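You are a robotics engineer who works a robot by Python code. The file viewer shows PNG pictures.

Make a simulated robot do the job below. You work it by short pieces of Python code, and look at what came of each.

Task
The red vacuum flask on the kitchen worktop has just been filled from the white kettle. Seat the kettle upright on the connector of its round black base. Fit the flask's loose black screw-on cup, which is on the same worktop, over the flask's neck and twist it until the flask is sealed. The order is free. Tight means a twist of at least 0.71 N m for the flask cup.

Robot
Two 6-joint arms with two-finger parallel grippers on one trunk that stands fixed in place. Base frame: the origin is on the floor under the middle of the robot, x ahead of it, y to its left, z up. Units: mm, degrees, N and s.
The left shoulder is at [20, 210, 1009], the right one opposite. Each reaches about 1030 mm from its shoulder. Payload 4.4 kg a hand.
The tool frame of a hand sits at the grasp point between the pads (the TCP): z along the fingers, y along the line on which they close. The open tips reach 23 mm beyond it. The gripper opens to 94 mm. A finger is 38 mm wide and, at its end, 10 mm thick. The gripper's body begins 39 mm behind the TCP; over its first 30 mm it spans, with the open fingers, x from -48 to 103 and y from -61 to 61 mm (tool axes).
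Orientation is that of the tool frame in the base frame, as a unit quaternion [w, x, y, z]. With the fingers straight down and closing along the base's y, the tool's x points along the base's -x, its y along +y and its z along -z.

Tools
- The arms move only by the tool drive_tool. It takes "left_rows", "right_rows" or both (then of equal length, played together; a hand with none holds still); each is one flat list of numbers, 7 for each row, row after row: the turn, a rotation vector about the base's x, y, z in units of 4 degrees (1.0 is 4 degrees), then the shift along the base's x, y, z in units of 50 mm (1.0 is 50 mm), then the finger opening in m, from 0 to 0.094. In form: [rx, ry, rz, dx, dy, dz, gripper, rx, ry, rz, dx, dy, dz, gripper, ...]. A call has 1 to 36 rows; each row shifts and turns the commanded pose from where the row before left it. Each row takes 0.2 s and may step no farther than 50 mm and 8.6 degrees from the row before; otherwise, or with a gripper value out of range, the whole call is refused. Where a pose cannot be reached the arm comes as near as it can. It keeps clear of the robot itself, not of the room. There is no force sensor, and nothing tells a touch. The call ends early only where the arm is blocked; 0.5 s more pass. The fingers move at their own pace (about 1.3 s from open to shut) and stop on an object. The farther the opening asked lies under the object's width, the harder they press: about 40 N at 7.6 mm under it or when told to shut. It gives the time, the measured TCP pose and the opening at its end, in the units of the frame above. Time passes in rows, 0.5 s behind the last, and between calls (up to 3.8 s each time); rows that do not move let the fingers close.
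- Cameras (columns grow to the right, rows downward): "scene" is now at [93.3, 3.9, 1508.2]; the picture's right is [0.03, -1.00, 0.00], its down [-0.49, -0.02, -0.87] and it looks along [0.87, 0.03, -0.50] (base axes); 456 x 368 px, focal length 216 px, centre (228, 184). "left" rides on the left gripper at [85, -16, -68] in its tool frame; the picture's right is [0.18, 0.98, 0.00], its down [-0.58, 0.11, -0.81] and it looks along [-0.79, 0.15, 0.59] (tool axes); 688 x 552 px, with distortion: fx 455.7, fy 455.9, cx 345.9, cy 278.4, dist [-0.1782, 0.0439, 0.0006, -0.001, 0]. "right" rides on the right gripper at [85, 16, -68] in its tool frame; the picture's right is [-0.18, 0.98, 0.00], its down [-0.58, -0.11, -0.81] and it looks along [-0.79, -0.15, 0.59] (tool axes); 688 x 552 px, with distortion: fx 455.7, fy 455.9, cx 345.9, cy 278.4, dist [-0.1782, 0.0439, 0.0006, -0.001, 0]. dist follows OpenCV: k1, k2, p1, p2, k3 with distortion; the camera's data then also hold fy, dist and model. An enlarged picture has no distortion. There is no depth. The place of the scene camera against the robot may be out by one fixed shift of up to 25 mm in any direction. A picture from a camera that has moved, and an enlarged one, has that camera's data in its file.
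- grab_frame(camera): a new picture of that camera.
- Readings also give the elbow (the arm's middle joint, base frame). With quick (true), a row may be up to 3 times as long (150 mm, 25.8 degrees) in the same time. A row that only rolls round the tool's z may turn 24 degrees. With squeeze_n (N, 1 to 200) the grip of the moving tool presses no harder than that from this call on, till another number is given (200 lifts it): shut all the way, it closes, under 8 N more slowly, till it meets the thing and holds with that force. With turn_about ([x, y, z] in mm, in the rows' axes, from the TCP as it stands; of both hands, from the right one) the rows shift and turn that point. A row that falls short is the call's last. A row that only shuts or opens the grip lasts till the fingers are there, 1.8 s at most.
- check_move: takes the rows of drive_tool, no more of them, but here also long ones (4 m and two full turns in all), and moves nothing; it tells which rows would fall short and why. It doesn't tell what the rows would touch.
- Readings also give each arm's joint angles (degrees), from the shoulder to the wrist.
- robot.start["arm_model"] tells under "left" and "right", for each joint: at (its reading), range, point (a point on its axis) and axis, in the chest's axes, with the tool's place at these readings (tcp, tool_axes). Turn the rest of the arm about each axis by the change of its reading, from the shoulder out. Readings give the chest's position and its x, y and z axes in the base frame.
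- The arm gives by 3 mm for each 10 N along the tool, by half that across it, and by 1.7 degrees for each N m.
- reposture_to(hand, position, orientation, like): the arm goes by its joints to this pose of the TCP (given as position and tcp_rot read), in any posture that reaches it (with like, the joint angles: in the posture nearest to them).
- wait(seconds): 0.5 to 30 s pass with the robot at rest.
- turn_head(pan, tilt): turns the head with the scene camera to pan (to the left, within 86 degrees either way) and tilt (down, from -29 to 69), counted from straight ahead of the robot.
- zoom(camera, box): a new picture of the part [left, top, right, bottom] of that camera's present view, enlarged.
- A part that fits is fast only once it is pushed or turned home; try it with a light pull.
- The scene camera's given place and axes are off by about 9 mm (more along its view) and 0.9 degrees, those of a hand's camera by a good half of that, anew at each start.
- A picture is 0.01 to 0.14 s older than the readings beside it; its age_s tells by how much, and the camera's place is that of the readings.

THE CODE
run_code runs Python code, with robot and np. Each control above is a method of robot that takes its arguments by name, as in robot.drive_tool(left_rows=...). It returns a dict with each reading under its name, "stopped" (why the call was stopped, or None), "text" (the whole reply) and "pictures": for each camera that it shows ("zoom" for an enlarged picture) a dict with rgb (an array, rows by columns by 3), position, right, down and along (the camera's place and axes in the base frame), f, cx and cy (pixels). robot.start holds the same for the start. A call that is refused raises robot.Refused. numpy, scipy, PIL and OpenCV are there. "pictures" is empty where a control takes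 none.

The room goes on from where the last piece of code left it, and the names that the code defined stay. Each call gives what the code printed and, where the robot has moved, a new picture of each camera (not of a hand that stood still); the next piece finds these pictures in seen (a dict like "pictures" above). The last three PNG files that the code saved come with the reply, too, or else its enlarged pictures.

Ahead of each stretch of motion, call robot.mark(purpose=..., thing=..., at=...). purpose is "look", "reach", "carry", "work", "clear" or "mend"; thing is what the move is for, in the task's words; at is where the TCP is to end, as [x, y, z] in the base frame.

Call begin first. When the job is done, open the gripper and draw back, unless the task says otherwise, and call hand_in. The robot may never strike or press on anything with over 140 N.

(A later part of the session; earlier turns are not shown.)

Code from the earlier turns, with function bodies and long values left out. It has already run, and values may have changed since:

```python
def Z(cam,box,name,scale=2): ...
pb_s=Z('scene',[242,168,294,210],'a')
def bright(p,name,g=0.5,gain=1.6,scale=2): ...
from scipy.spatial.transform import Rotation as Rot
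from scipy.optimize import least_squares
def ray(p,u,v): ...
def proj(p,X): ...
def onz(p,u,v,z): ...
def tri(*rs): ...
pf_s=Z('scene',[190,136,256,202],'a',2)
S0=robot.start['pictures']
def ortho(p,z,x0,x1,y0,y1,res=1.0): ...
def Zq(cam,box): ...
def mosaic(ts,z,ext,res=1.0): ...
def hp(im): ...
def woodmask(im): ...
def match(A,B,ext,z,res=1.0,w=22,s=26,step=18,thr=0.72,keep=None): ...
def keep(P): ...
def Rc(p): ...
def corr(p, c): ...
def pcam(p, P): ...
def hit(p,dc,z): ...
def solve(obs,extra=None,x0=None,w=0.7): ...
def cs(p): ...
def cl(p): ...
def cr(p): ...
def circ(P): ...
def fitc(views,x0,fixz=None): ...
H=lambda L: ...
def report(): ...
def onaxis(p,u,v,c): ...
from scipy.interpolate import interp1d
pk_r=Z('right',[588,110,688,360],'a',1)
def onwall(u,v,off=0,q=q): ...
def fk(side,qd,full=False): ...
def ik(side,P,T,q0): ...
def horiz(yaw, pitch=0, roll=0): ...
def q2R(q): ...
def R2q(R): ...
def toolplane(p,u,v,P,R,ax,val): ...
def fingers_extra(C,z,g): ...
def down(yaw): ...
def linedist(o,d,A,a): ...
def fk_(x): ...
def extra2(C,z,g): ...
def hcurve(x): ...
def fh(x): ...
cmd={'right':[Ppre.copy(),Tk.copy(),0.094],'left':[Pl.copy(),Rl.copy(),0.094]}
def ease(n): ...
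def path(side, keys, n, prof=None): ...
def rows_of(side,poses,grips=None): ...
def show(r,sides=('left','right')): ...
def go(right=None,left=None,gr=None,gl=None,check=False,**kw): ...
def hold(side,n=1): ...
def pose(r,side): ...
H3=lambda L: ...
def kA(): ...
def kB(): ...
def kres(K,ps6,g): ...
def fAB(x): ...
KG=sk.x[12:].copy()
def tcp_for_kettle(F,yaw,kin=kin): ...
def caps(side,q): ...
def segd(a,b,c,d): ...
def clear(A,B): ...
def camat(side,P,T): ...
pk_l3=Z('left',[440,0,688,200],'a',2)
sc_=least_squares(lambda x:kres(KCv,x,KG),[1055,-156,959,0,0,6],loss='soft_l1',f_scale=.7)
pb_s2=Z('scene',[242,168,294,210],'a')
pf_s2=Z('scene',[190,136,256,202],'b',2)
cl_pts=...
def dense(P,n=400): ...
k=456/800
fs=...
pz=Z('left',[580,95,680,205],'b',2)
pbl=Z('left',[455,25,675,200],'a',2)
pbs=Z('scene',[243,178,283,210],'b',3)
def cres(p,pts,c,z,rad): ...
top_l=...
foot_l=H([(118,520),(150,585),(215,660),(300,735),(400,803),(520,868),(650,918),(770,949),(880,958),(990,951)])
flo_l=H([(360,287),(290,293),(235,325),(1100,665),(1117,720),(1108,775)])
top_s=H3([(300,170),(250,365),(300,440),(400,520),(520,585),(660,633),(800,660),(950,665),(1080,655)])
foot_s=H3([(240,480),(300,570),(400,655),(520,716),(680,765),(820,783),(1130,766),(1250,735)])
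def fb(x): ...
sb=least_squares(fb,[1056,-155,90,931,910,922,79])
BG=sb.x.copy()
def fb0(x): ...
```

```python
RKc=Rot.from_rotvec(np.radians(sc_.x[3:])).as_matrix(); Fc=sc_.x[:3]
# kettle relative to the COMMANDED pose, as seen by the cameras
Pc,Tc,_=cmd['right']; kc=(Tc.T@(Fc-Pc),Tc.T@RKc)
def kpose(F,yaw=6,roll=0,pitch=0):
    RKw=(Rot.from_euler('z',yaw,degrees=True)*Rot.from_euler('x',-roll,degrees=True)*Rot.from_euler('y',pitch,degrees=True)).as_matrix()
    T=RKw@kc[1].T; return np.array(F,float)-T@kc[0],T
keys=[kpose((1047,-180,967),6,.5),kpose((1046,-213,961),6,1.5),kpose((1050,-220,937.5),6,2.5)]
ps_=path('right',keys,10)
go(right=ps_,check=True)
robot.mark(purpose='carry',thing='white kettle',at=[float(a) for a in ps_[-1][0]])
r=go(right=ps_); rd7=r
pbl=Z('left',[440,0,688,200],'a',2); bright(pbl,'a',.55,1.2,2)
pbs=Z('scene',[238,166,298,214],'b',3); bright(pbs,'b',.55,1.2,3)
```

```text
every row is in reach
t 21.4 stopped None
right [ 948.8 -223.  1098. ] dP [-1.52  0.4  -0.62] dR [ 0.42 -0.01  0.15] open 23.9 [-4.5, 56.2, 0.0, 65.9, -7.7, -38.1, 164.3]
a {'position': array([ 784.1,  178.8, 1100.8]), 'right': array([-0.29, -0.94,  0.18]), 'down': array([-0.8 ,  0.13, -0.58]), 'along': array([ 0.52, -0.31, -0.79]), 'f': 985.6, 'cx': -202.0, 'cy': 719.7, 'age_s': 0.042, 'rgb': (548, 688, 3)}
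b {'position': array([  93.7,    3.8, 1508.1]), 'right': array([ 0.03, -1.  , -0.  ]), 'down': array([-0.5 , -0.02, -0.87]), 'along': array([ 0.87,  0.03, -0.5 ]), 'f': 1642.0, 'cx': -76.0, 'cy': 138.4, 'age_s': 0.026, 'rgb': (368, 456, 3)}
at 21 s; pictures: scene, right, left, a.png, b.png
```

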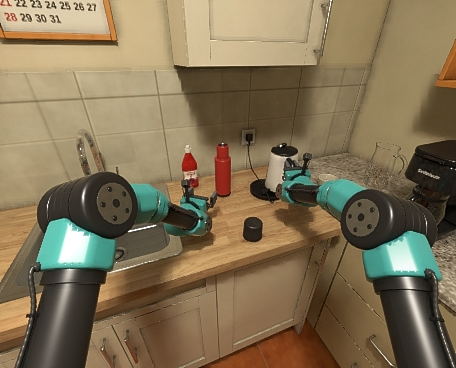

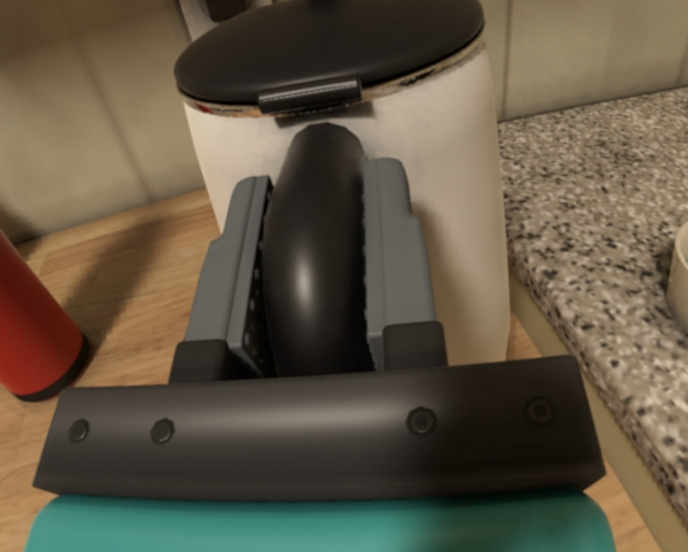

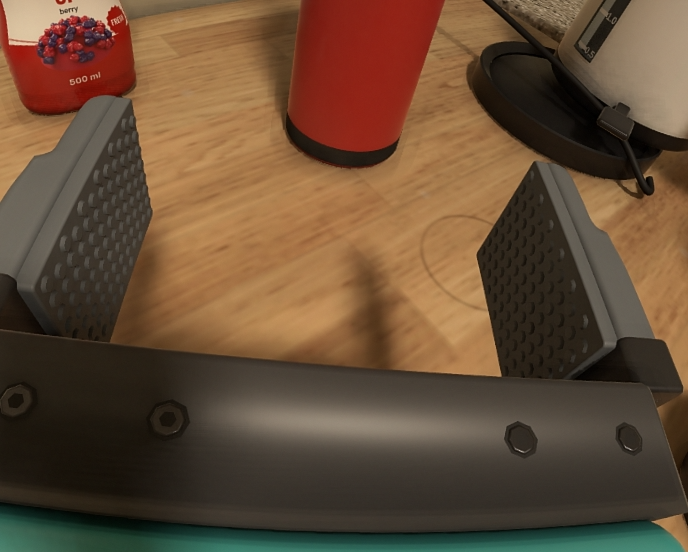

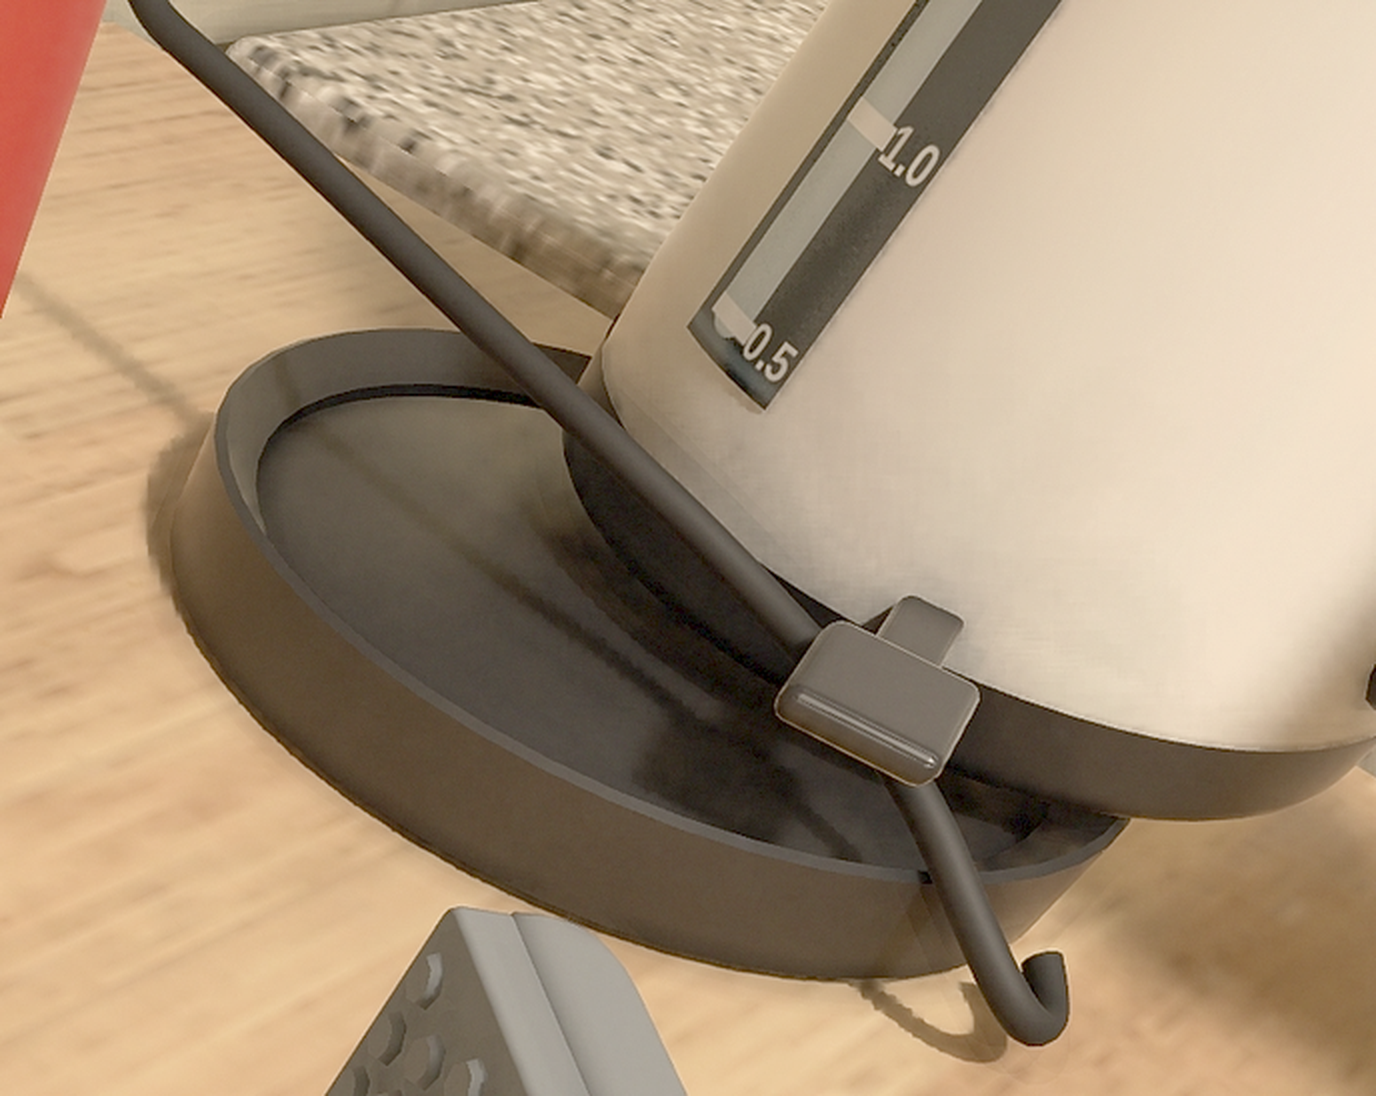

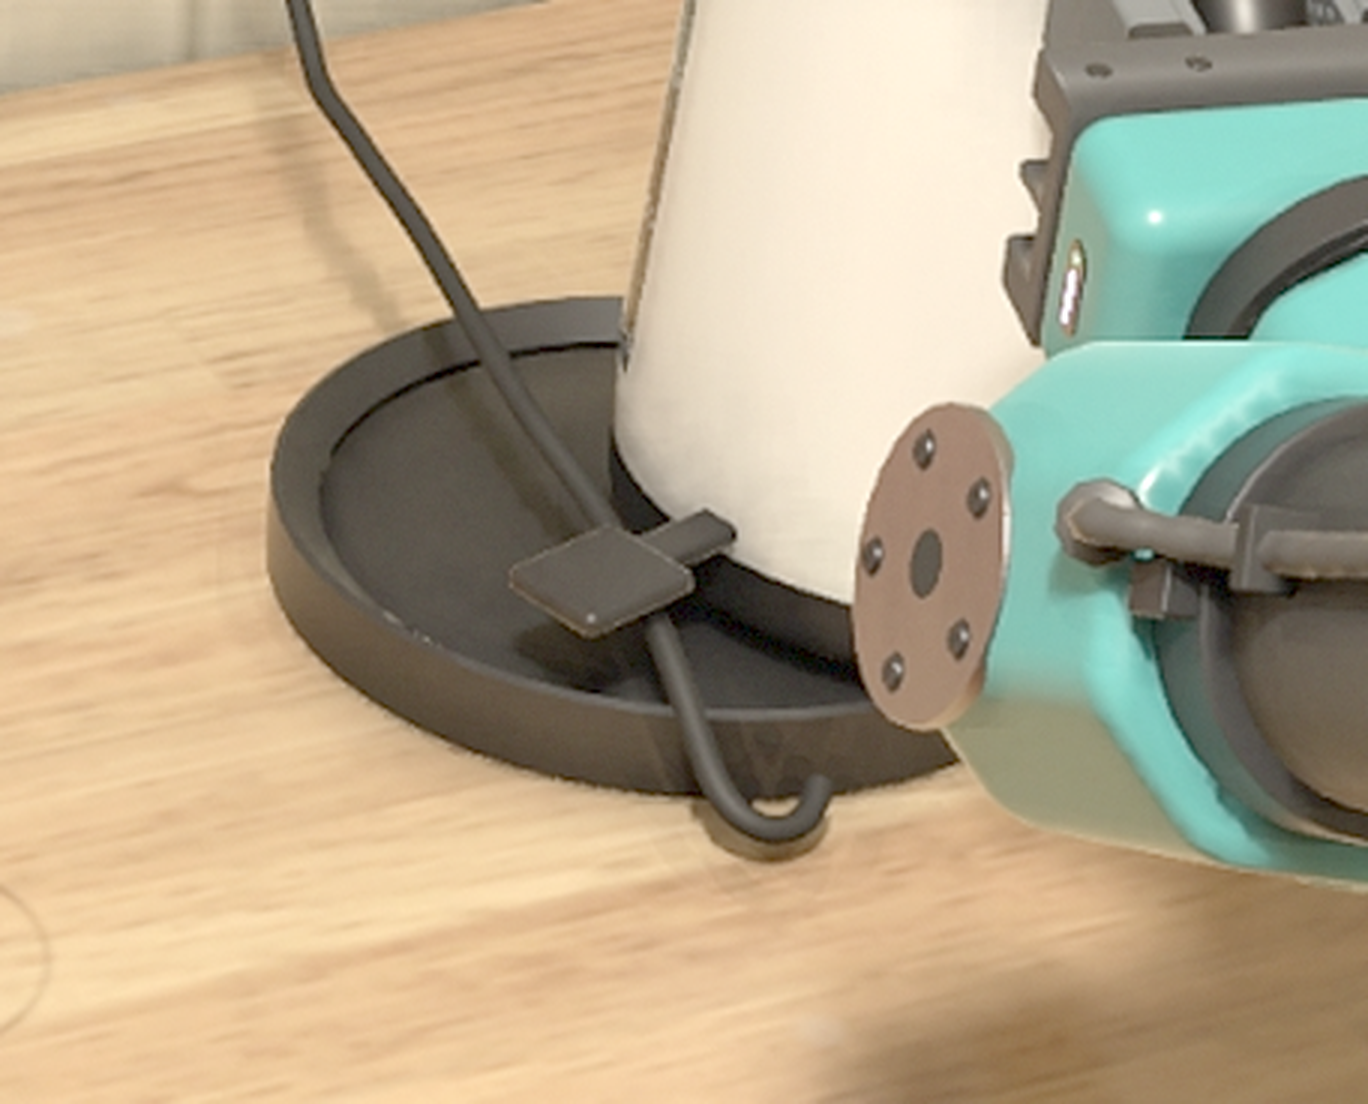

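```python
ps_=path('right',[kpose((1052,-185,936.5),6,2.5)],7)
robot.mark(purpose='carry',thing='white kettle',at=[float(a) for a in ps_[-1][0]])
r=go(right=ps_); rd8=r
pbl=Z('left',[440,0,688,200],'a',2); bright(pbl,'a',.55,1.2,2)
pbs=Z('scene',[238,166,298,214],'b',3); bright(pbs,'b',.55,1.2,3)
```

```text
t 23.3 stopped None
right [ 951.6 -189.4 1098. ] dP [-0.72 -1.    0.38] dR [0.17 0.05 0.05] open 23.9 [-7.0, 57.5, 0.0, 64.5, -3.7, -37.7, 160.7]
a {'position': array([ 784. ,  178.9, 1100.8]), 'right': array([-0.29, -0.94,  0.18]), 'down': array([-0.8 ,  0.13, -0.58]), 'along': array([ 0.52, -0.31, -0.79]), 'f': 985.6, 'cx': -202.0, 'cy': 719.7, 'age_s': 0.026, 'rgb': (548, 688, 3)}
b {'position': array([  93.7,    3.8, 1508.1]), 'right': array([ 0.03, -1.  , -0.  ]), 'down': array([-0.5 , -0.02, -0.87]), 'along': array([ 0.87,  0.03, -0.5 ]), 'f': 1642.0, 'cx': -76.0, 'cy': 138.4, 'age_s': 0.043, 'rgb': (368, 456, 3)}
at 23 s; pictures: scene, right, a.png, b.png
```

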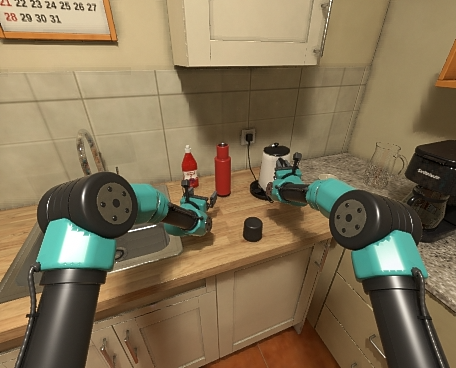

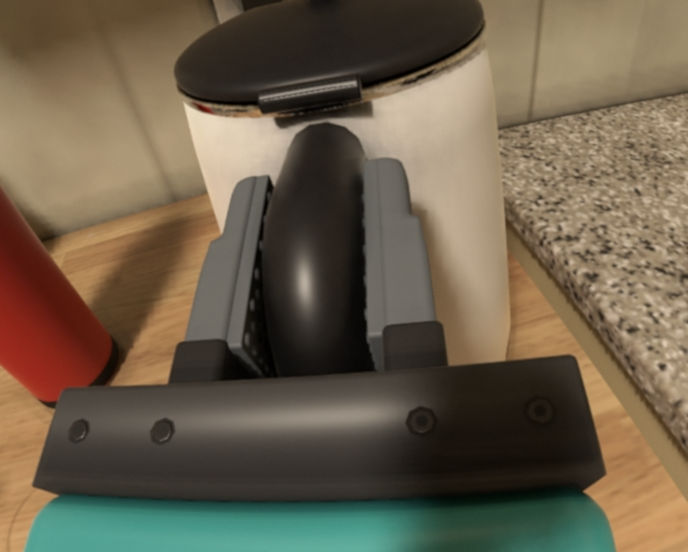

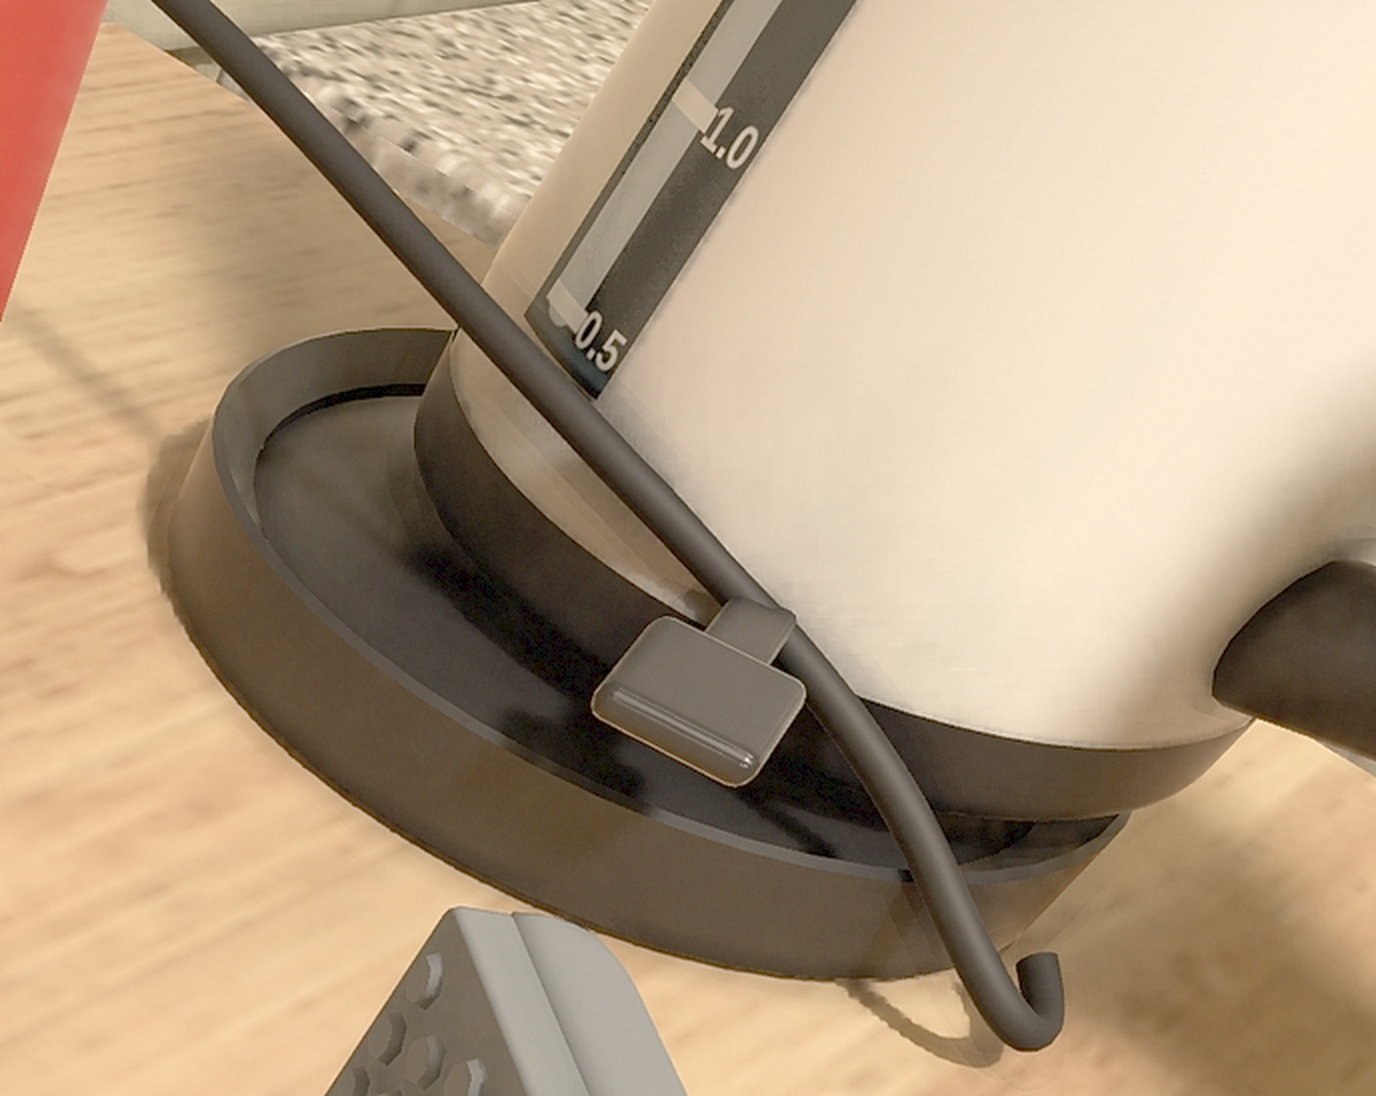

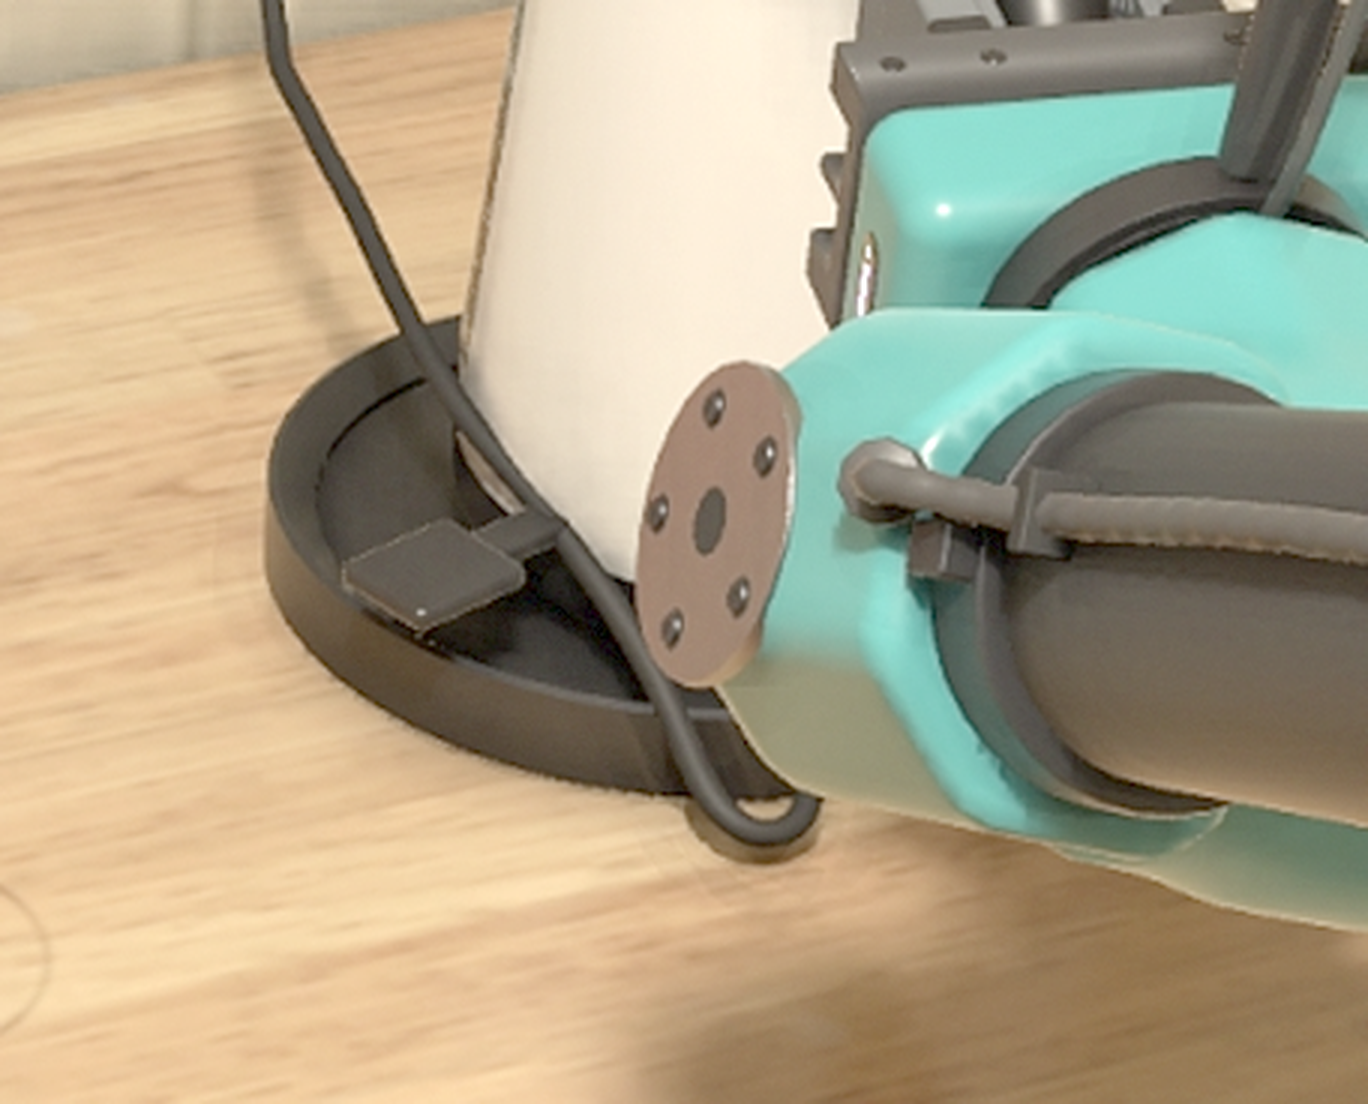

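```python
ps_=path('right',[kpose((1053.5,-168,936),6,1.7),kpose((1054,-152.5,935),6,0)],7)
robot.mark(purpose='carry',thing='white kettle',at=[float(a) for a in ps_[-1][0]])
r=go(right=ps_); rd9=r
pbl=Z('left',[440,0,688,200],'a',2); bright(pbl,'a',.55,1.2,2)
pbs=Z('scene',[238,166,298,214],'b',3); bright(pbs,'b',.55,1.2,3)
```

```text
t 25.0 stopped None
right [ 954.5 -164.5 1095.7] dP [-0.55 -1.61 -0.57] dR [ 0.11 -0.31  0.39] open 23.9 [-8.7, 58.7, 0.0, 63.0, -0.7, -37.7, 160.5]
a {'position': array([ 784. ,  178.9, 1100.8]), 'right': array([-0.29, -0.94,  0.18]), 'down': array([-0.8 ,  0.13, -0.58]), 'along': array([ 0.52, -0.31, -0.79]), 'f': 985.6, 'cx': -202.0, 'cy': 719.7, 'age_s': 0.044, 'rgb': (548, 688, 3)}
b {'position': array([  93.7,    3.8, 1508.1]), 'right': array([ 0.03, -1.  , -0.  ]), 'down': array([-0.5 , -0.02, -0.87]), 'along': array([ 0.87,  0.03, -0.5 ]), 'f': 1642.0, 'cx': -76.0, 'cy': 138.4, 'age_s': 0.027, 'rgb': (368, 456, 3)}
at 25 s; pictures: scene, right, a.png, b.png
```

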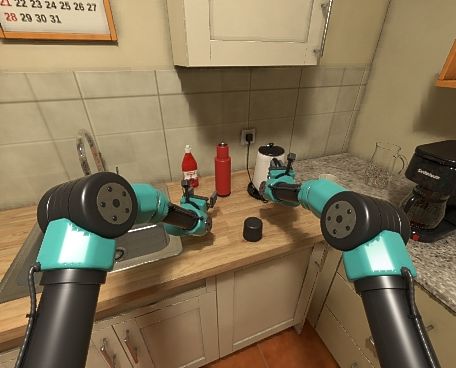

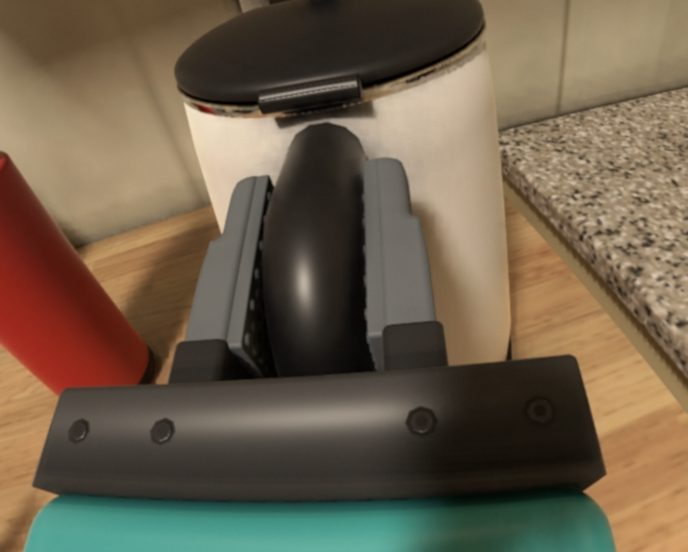

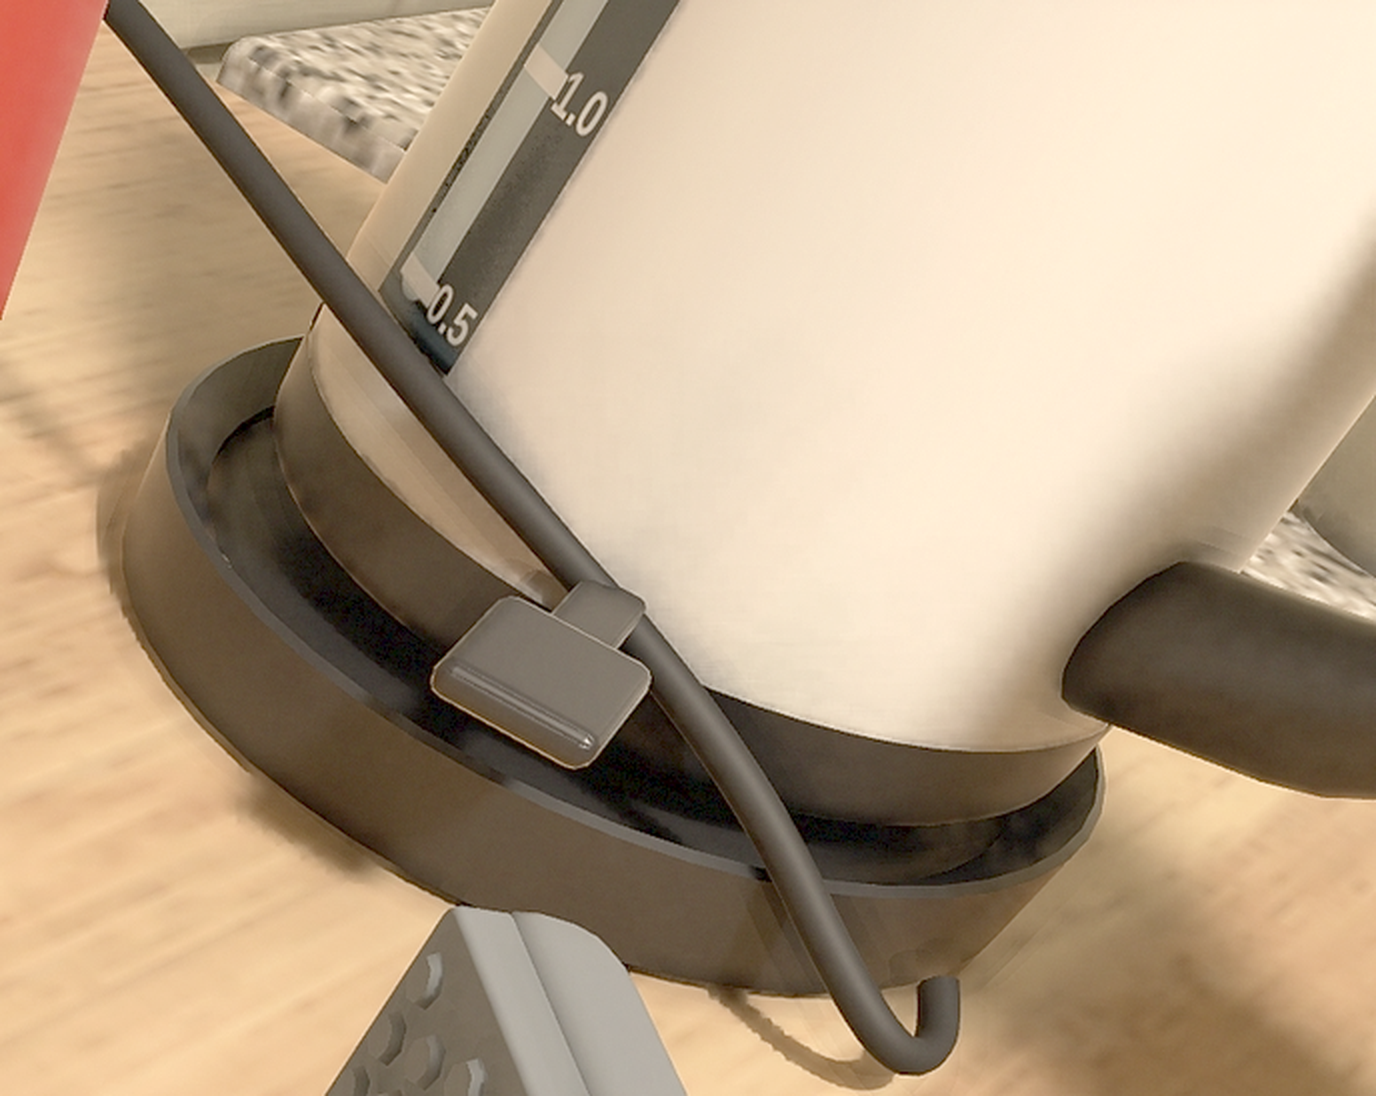

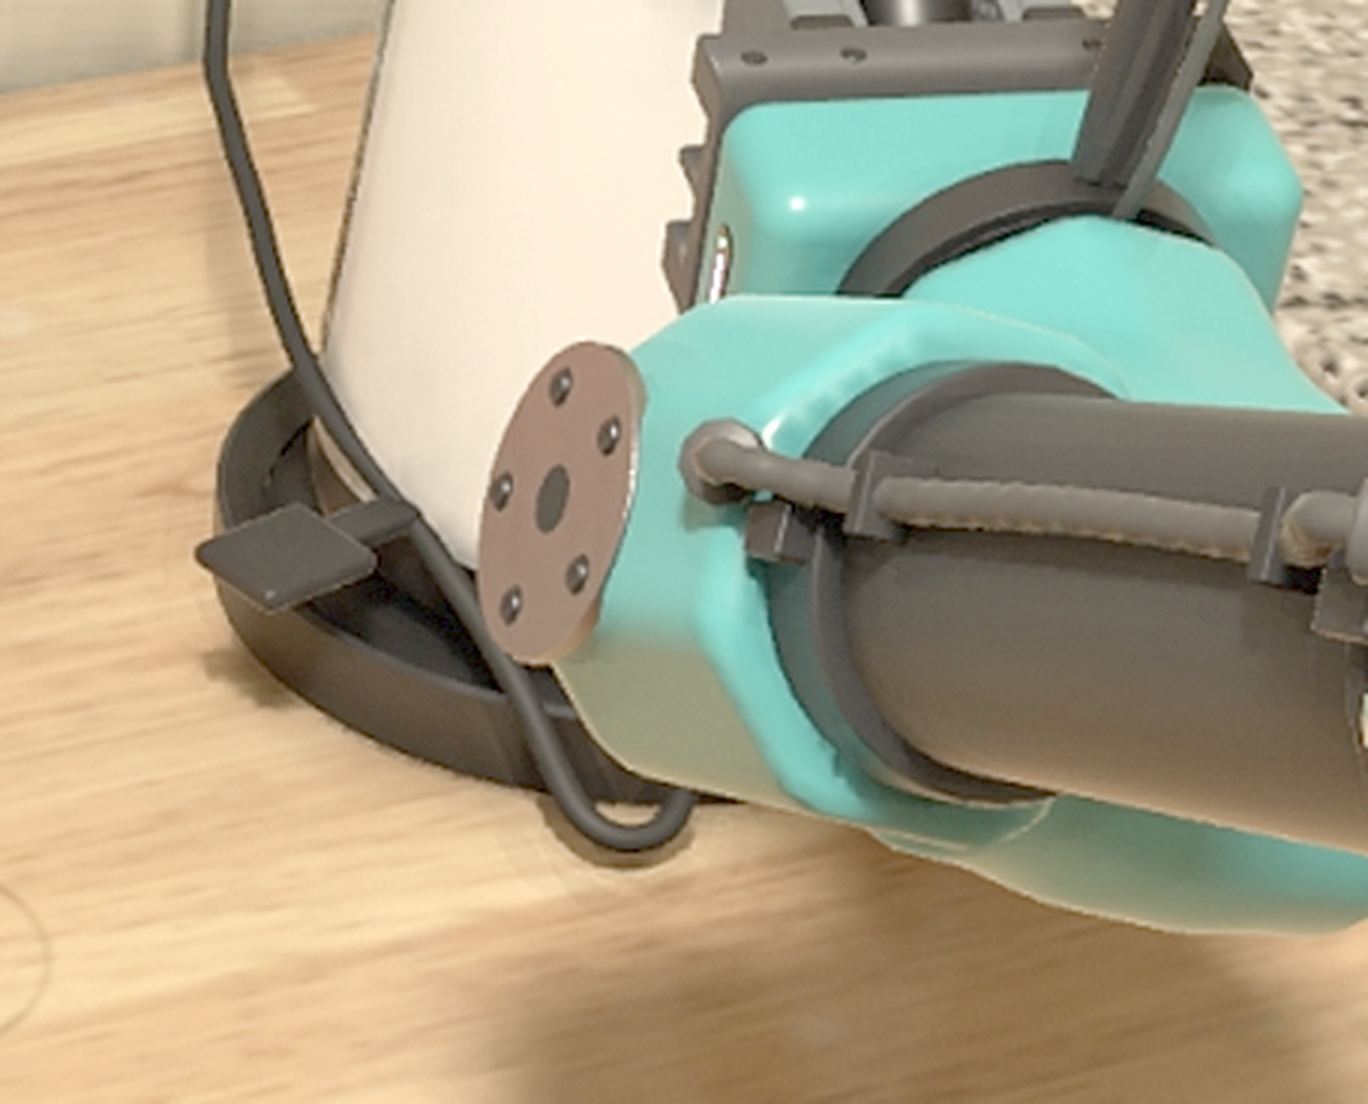

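```python
def fit_base(vt,vf,x0):
    def f(c):
        r=[]
        for p,pts in vt: r+=cres(p,pts,c,BG[3],BG[2])
        for p,pts in vf: r+=cres(p,pts,c,BG[4],BG[2])
        return r
    s=least_squares(f,x0); return s.x,np.round(s.fun,1)
b9,res=fit_base([(cl(pbl),H([(290,338),(225,360),(178,400),(166,455),(190,530),(260,620),(360,705),(480,775),(600,828),(720,868),(860,893),(980,890),(1050,866),(1100,815)])),(cs(pbs),H3([(280,380),(235,420),(217,470),(360,650),(440,680)]))],
   [(cl(pbl),H([(128,595),(165,680),(240,765),(340,838),(430,890),(660,975),(780,994)])),(cs(pbs),H3([(245,645),(320,715),(420,762),(520,790),(720,801)]))],[1053,-145])
print('base',b9,res)
K9=dict(body=[(cl(pbl),H([(485,10),(420,130),(355,245),(1255,555),(1310,480),(1370,395)])),(cs(pbs),H3([(388,10),(328,330)])),(cr(seen['right']),[(186,115),(203,180),(217,225),(494,90),(502,200),(509,310)])],
  band=[(cl(pbl),H([(309,350),(330,420),(390,495),(470,560),(740,697),(840,730),(940,749),(1040,749),(1090,738)]))],
  foot=[(cl(pbl),H([(276,450),(305,520),(360,582),(420,632),(810,815),(900,825),(990,818),(1060,795)]))],
  pts=dict(hl=[(cr(seen['right']),(260,103))],hr=[(cr(seen['right']),(359,87))],l1=[(cs(pbs),H3([(195,553)])[0])],l2=[(cs(pbs),H3([(268,613)])[0])]))
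s9=least_squares(lambda x:kres(K9,x,KG),[1054,-153,935,0,0,6],loss='soft_l1',f_scale=.7); print('kettle',s9.x,np.abs(s9.fun).mean(),np.abs(s9.fun).max())
print('offset base - foot',b9-s9.x[:2])
```

```text
base [1050.84 -142.07] [-0.3 -0.5  0.1  0.4  0.6  0.7  1.   0.6  0.3  0.3  0.2  0.2  0.2  0.8 -1.2 -0.1 -0.2 -0.5 -1.2 -0.   0.8  1.1  0.6  0.4  0.1  0.2 -0.8 -0.3 -0.7 -0.9 -1.9]
kettle [1053.79 -152.68  935.47   -0.01   -0.26    6.55] 0.27694573205551043 1.9862548581654627
offset base - foot [-2.95 10.62]
at 25 s; pictures: none, as the robot has not moved
```

```python
ps_=path('right',[kpose((1051.5,-143,934),6),kpose((1050,-138,929.5),6),kpose((1049.7,-137,925),6)],8)
robot.mark(purpose='carry',thing='white kettle',at=[float(a) for a in ps_[-1][0]])
r=go(right=ps_); rd10=r
pbl=Z('left',[440,0,688,200],'a',2); bright(pbl,'a',.55,1.2,2)
pbs=Z('scene',[238,166,298,214],'b',3); bright(pbs,'b',.55,1.2,3)
```

```text
t 26.8 stopped None
right [ 949.3 -148.3 1089.8] dP [-1.45 -0.91  3.53] dR [ 0.08 -0.89  0.14] open 23.9 [-9.6, 59.2, 0.0, 63.9, 0.7, -39.5, 159.2]
a {'position': array([ 784.2,  179.8, 1101.4]), 'right': array([-0.29, -0.94,  0.18]), 'down': array([-0.8 ,  0.13, -0.58]), 'along': array([ 0.52, -0.32, -0.79]), 'f': 985.6, 'cx': -202.0, 'cy': 719.7, 'age_s': 0.044, 'rgb': (548, 688, 3)}
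b {'position': array([  93.4,    3.8, 1508.1]), 'right': array([ 0.03, -1.  ,  0.  ]), 'down': array([-0.49, -0.02, -0.87]), 'along': array([ 0.87,  0.03, -0.5 ]), 'f': 1642.0, 'cx': -76.0, 'cy': 138.4, 'age_s': 0.028, 'rgb': (368, 456, 3)}
at 27 s; pictures: scene, right, a.png, b.png
```

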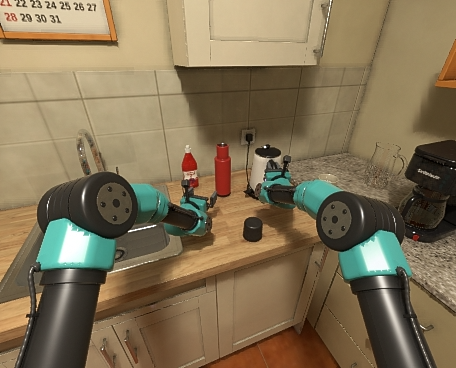

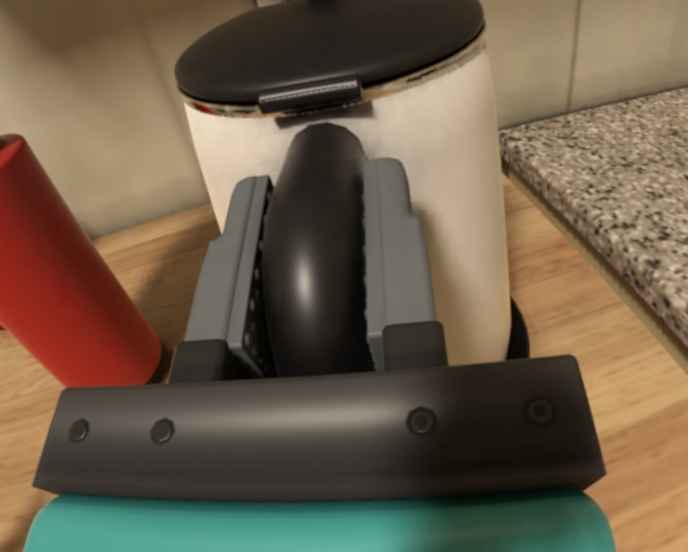

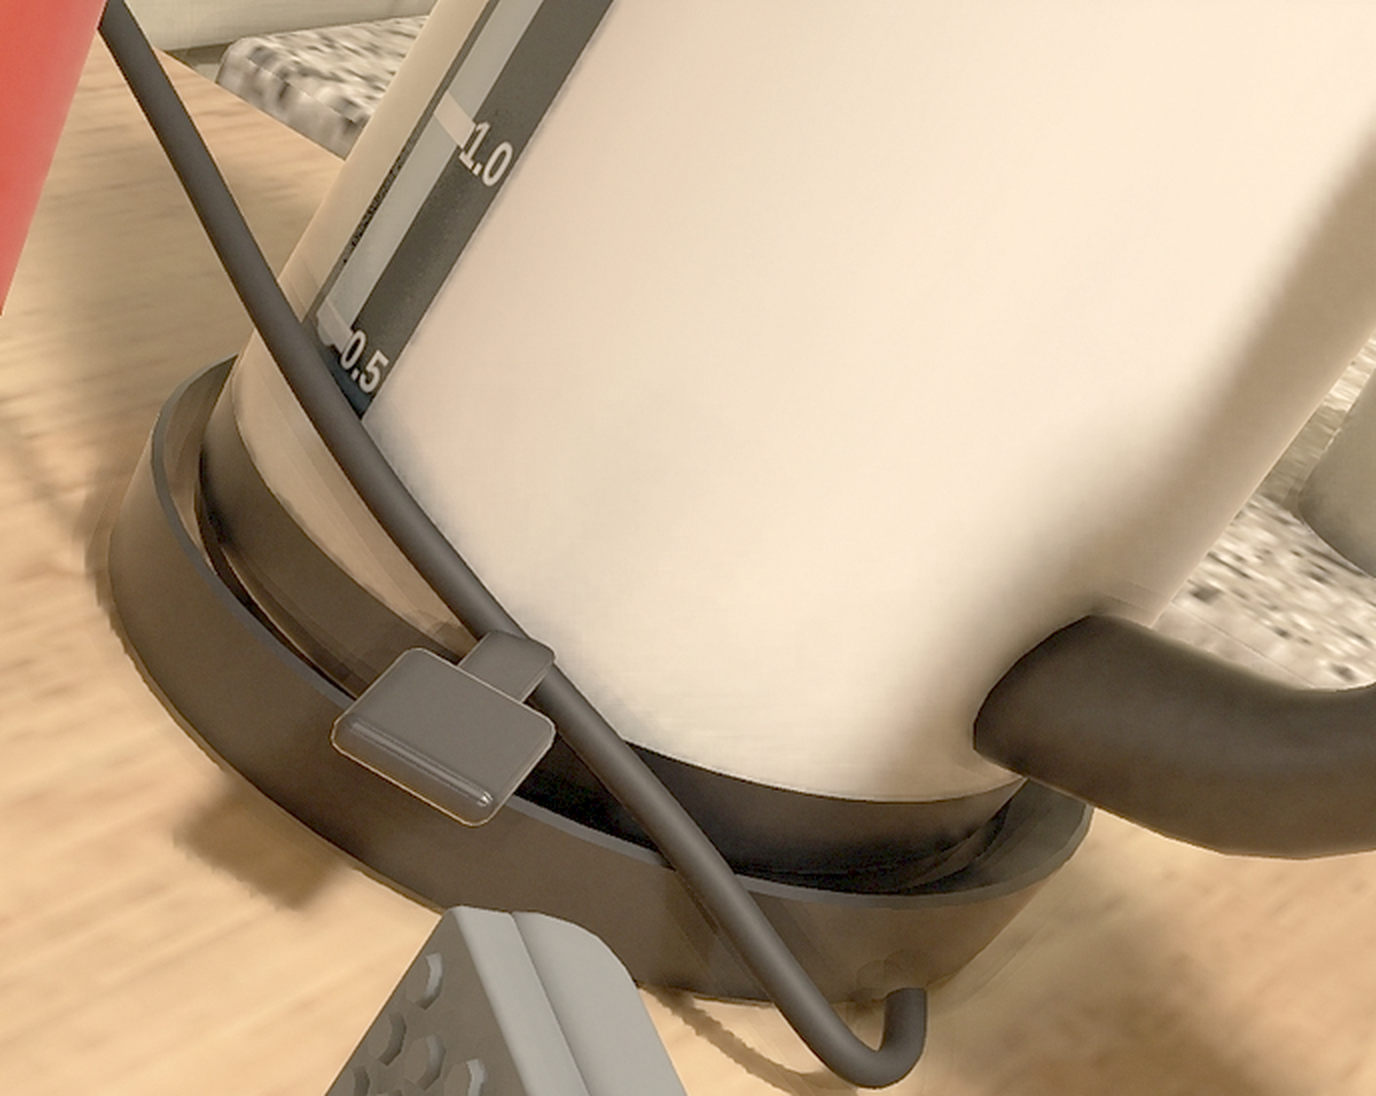

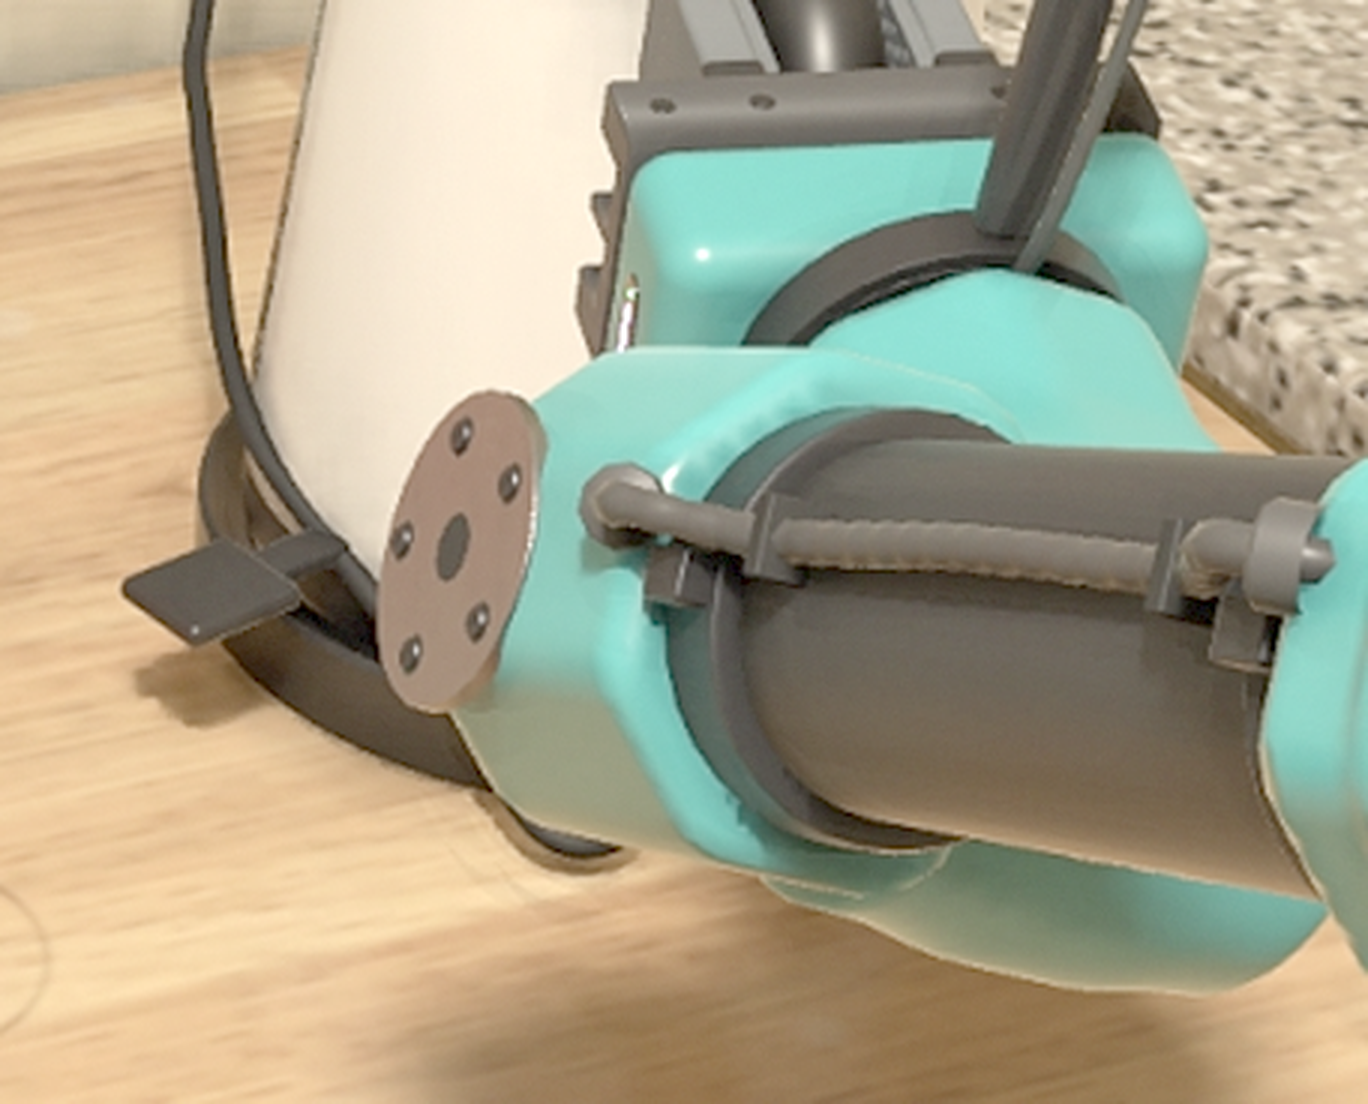

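```python
b10,res=fit_base([(cl(pbl),H([(228,357),(180,390),(152,440),(160,500),(205,580),(280,665),(330,706),(520,810),(650,862),(780,896),(900,907),(1000,893),(1060,864)])),(cs(pbs),H3([(222,420),(198,480)]))],
   [(cl(pbl),H([(112,605),(150,690),(225,775),(320,845),(420,902),(660,987),(760,1000),(860,1001)])),(cs(pbs),H3([(235,660),(300,718),(390,763),(480,790)]))],[1050,-139])
print('base',b10,res)
K10=dict(body=[(cl(pbl),H([(432,5),(360,130),(285,265),(1165,610),(1260,485),(1365,345)])),(cs(pbs),H3([(322,10),(258,370)])),(cr(seen['right']),[(186,115),(203,180),(217,225),(494,90),(502,200),(509,310)])],
  band=[(cl(pbl),H([(232,400),(252,465),(310,540),(400,615),(650,750),(760,783),(860,800),(950,799),(1010,785)]))],
  pts=dict(hl=[(cr(seen['right']),(260,103))],hr=[(cr(seen['right']),(359,87))],l1=[(cs(pbs),H3([(122,589)])[0])],l2=[(cs(pbs),H3([(195,648)])[0])]))
s10=least_squares(lambda x:kres(K10,x,KG),[1050,-138,926,0,0,6],loss='soft_l1',f_scale=.7); print('kettle',s10.x,np.abs(s10.fun).mean(),np.abs(s10.fun).max())
print('offset base - foot',b10-s10.x[:2])
P9,T9=pose(rd9,'right');P10,T10=pose(rd10,'right')
D=T10@T9.T; print('by readings',P10+D@(s9.x[:3]-P9),np.degrees(Rot.from_matrix(D).as_rotvec()))
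pz=Z('left',[460,55,560,140],'a',2); bright(pz,'a',.45,1.5,2)
pz2=Z('left',[540,105,650,185],'b',2); bright(pz2,'b',.45,1.5,2)
```

```text
base [1050.13 -138.42] [ 0.4 -0.2  0.2 -0.1 -0.2  0.6  0.7 -0.2 -0.1 -0.  -0.   0.1  0.9 -0.6  0.1 -0.   0.5  0.7  0.2 -0.1 -0.5 -0.8 -0.2 -0.2  0.2 -0.  -0.3]
kettle [1053.32 -138.03  931.2    -0.42   -2.2     6.88] 0.4353940571499244 1.4535980540299107
offset base - foot [-3.19 -0.39]
by readings [1050.24 -136.99  930.57] [-0.03 -0.57 -0.25]
a {'position': array([ 784.2,  179.8, 1101.4]), 'right': array([-0.29, -0.94,  0.18]), 'down': array([-0.8 ,  0.13, -0.58]), 'along': array([ 0.52, -0.32, -0.79]), 'f': 2443.3, 'cx': -600.5, 'cy': 1312.1, 'age_s': 0.044, 'rgb': (548, 688, 3)}
b {'position': array([ 784.2,  179.8, 1101.4]), 'right': array([-0.29, -0.94,  0.18]), 'down': array([-0.8 ,  0.13, -0.58]), 'along': array([ 0.52, -0.32, -0.79]), 'f': 2245.1, 'cx': -998.8, 'cy': 994.6, 'age_s': 0.044, 'rgb': (548, 688, 3)}
at 27 s; pictures: a.png, b.png
```

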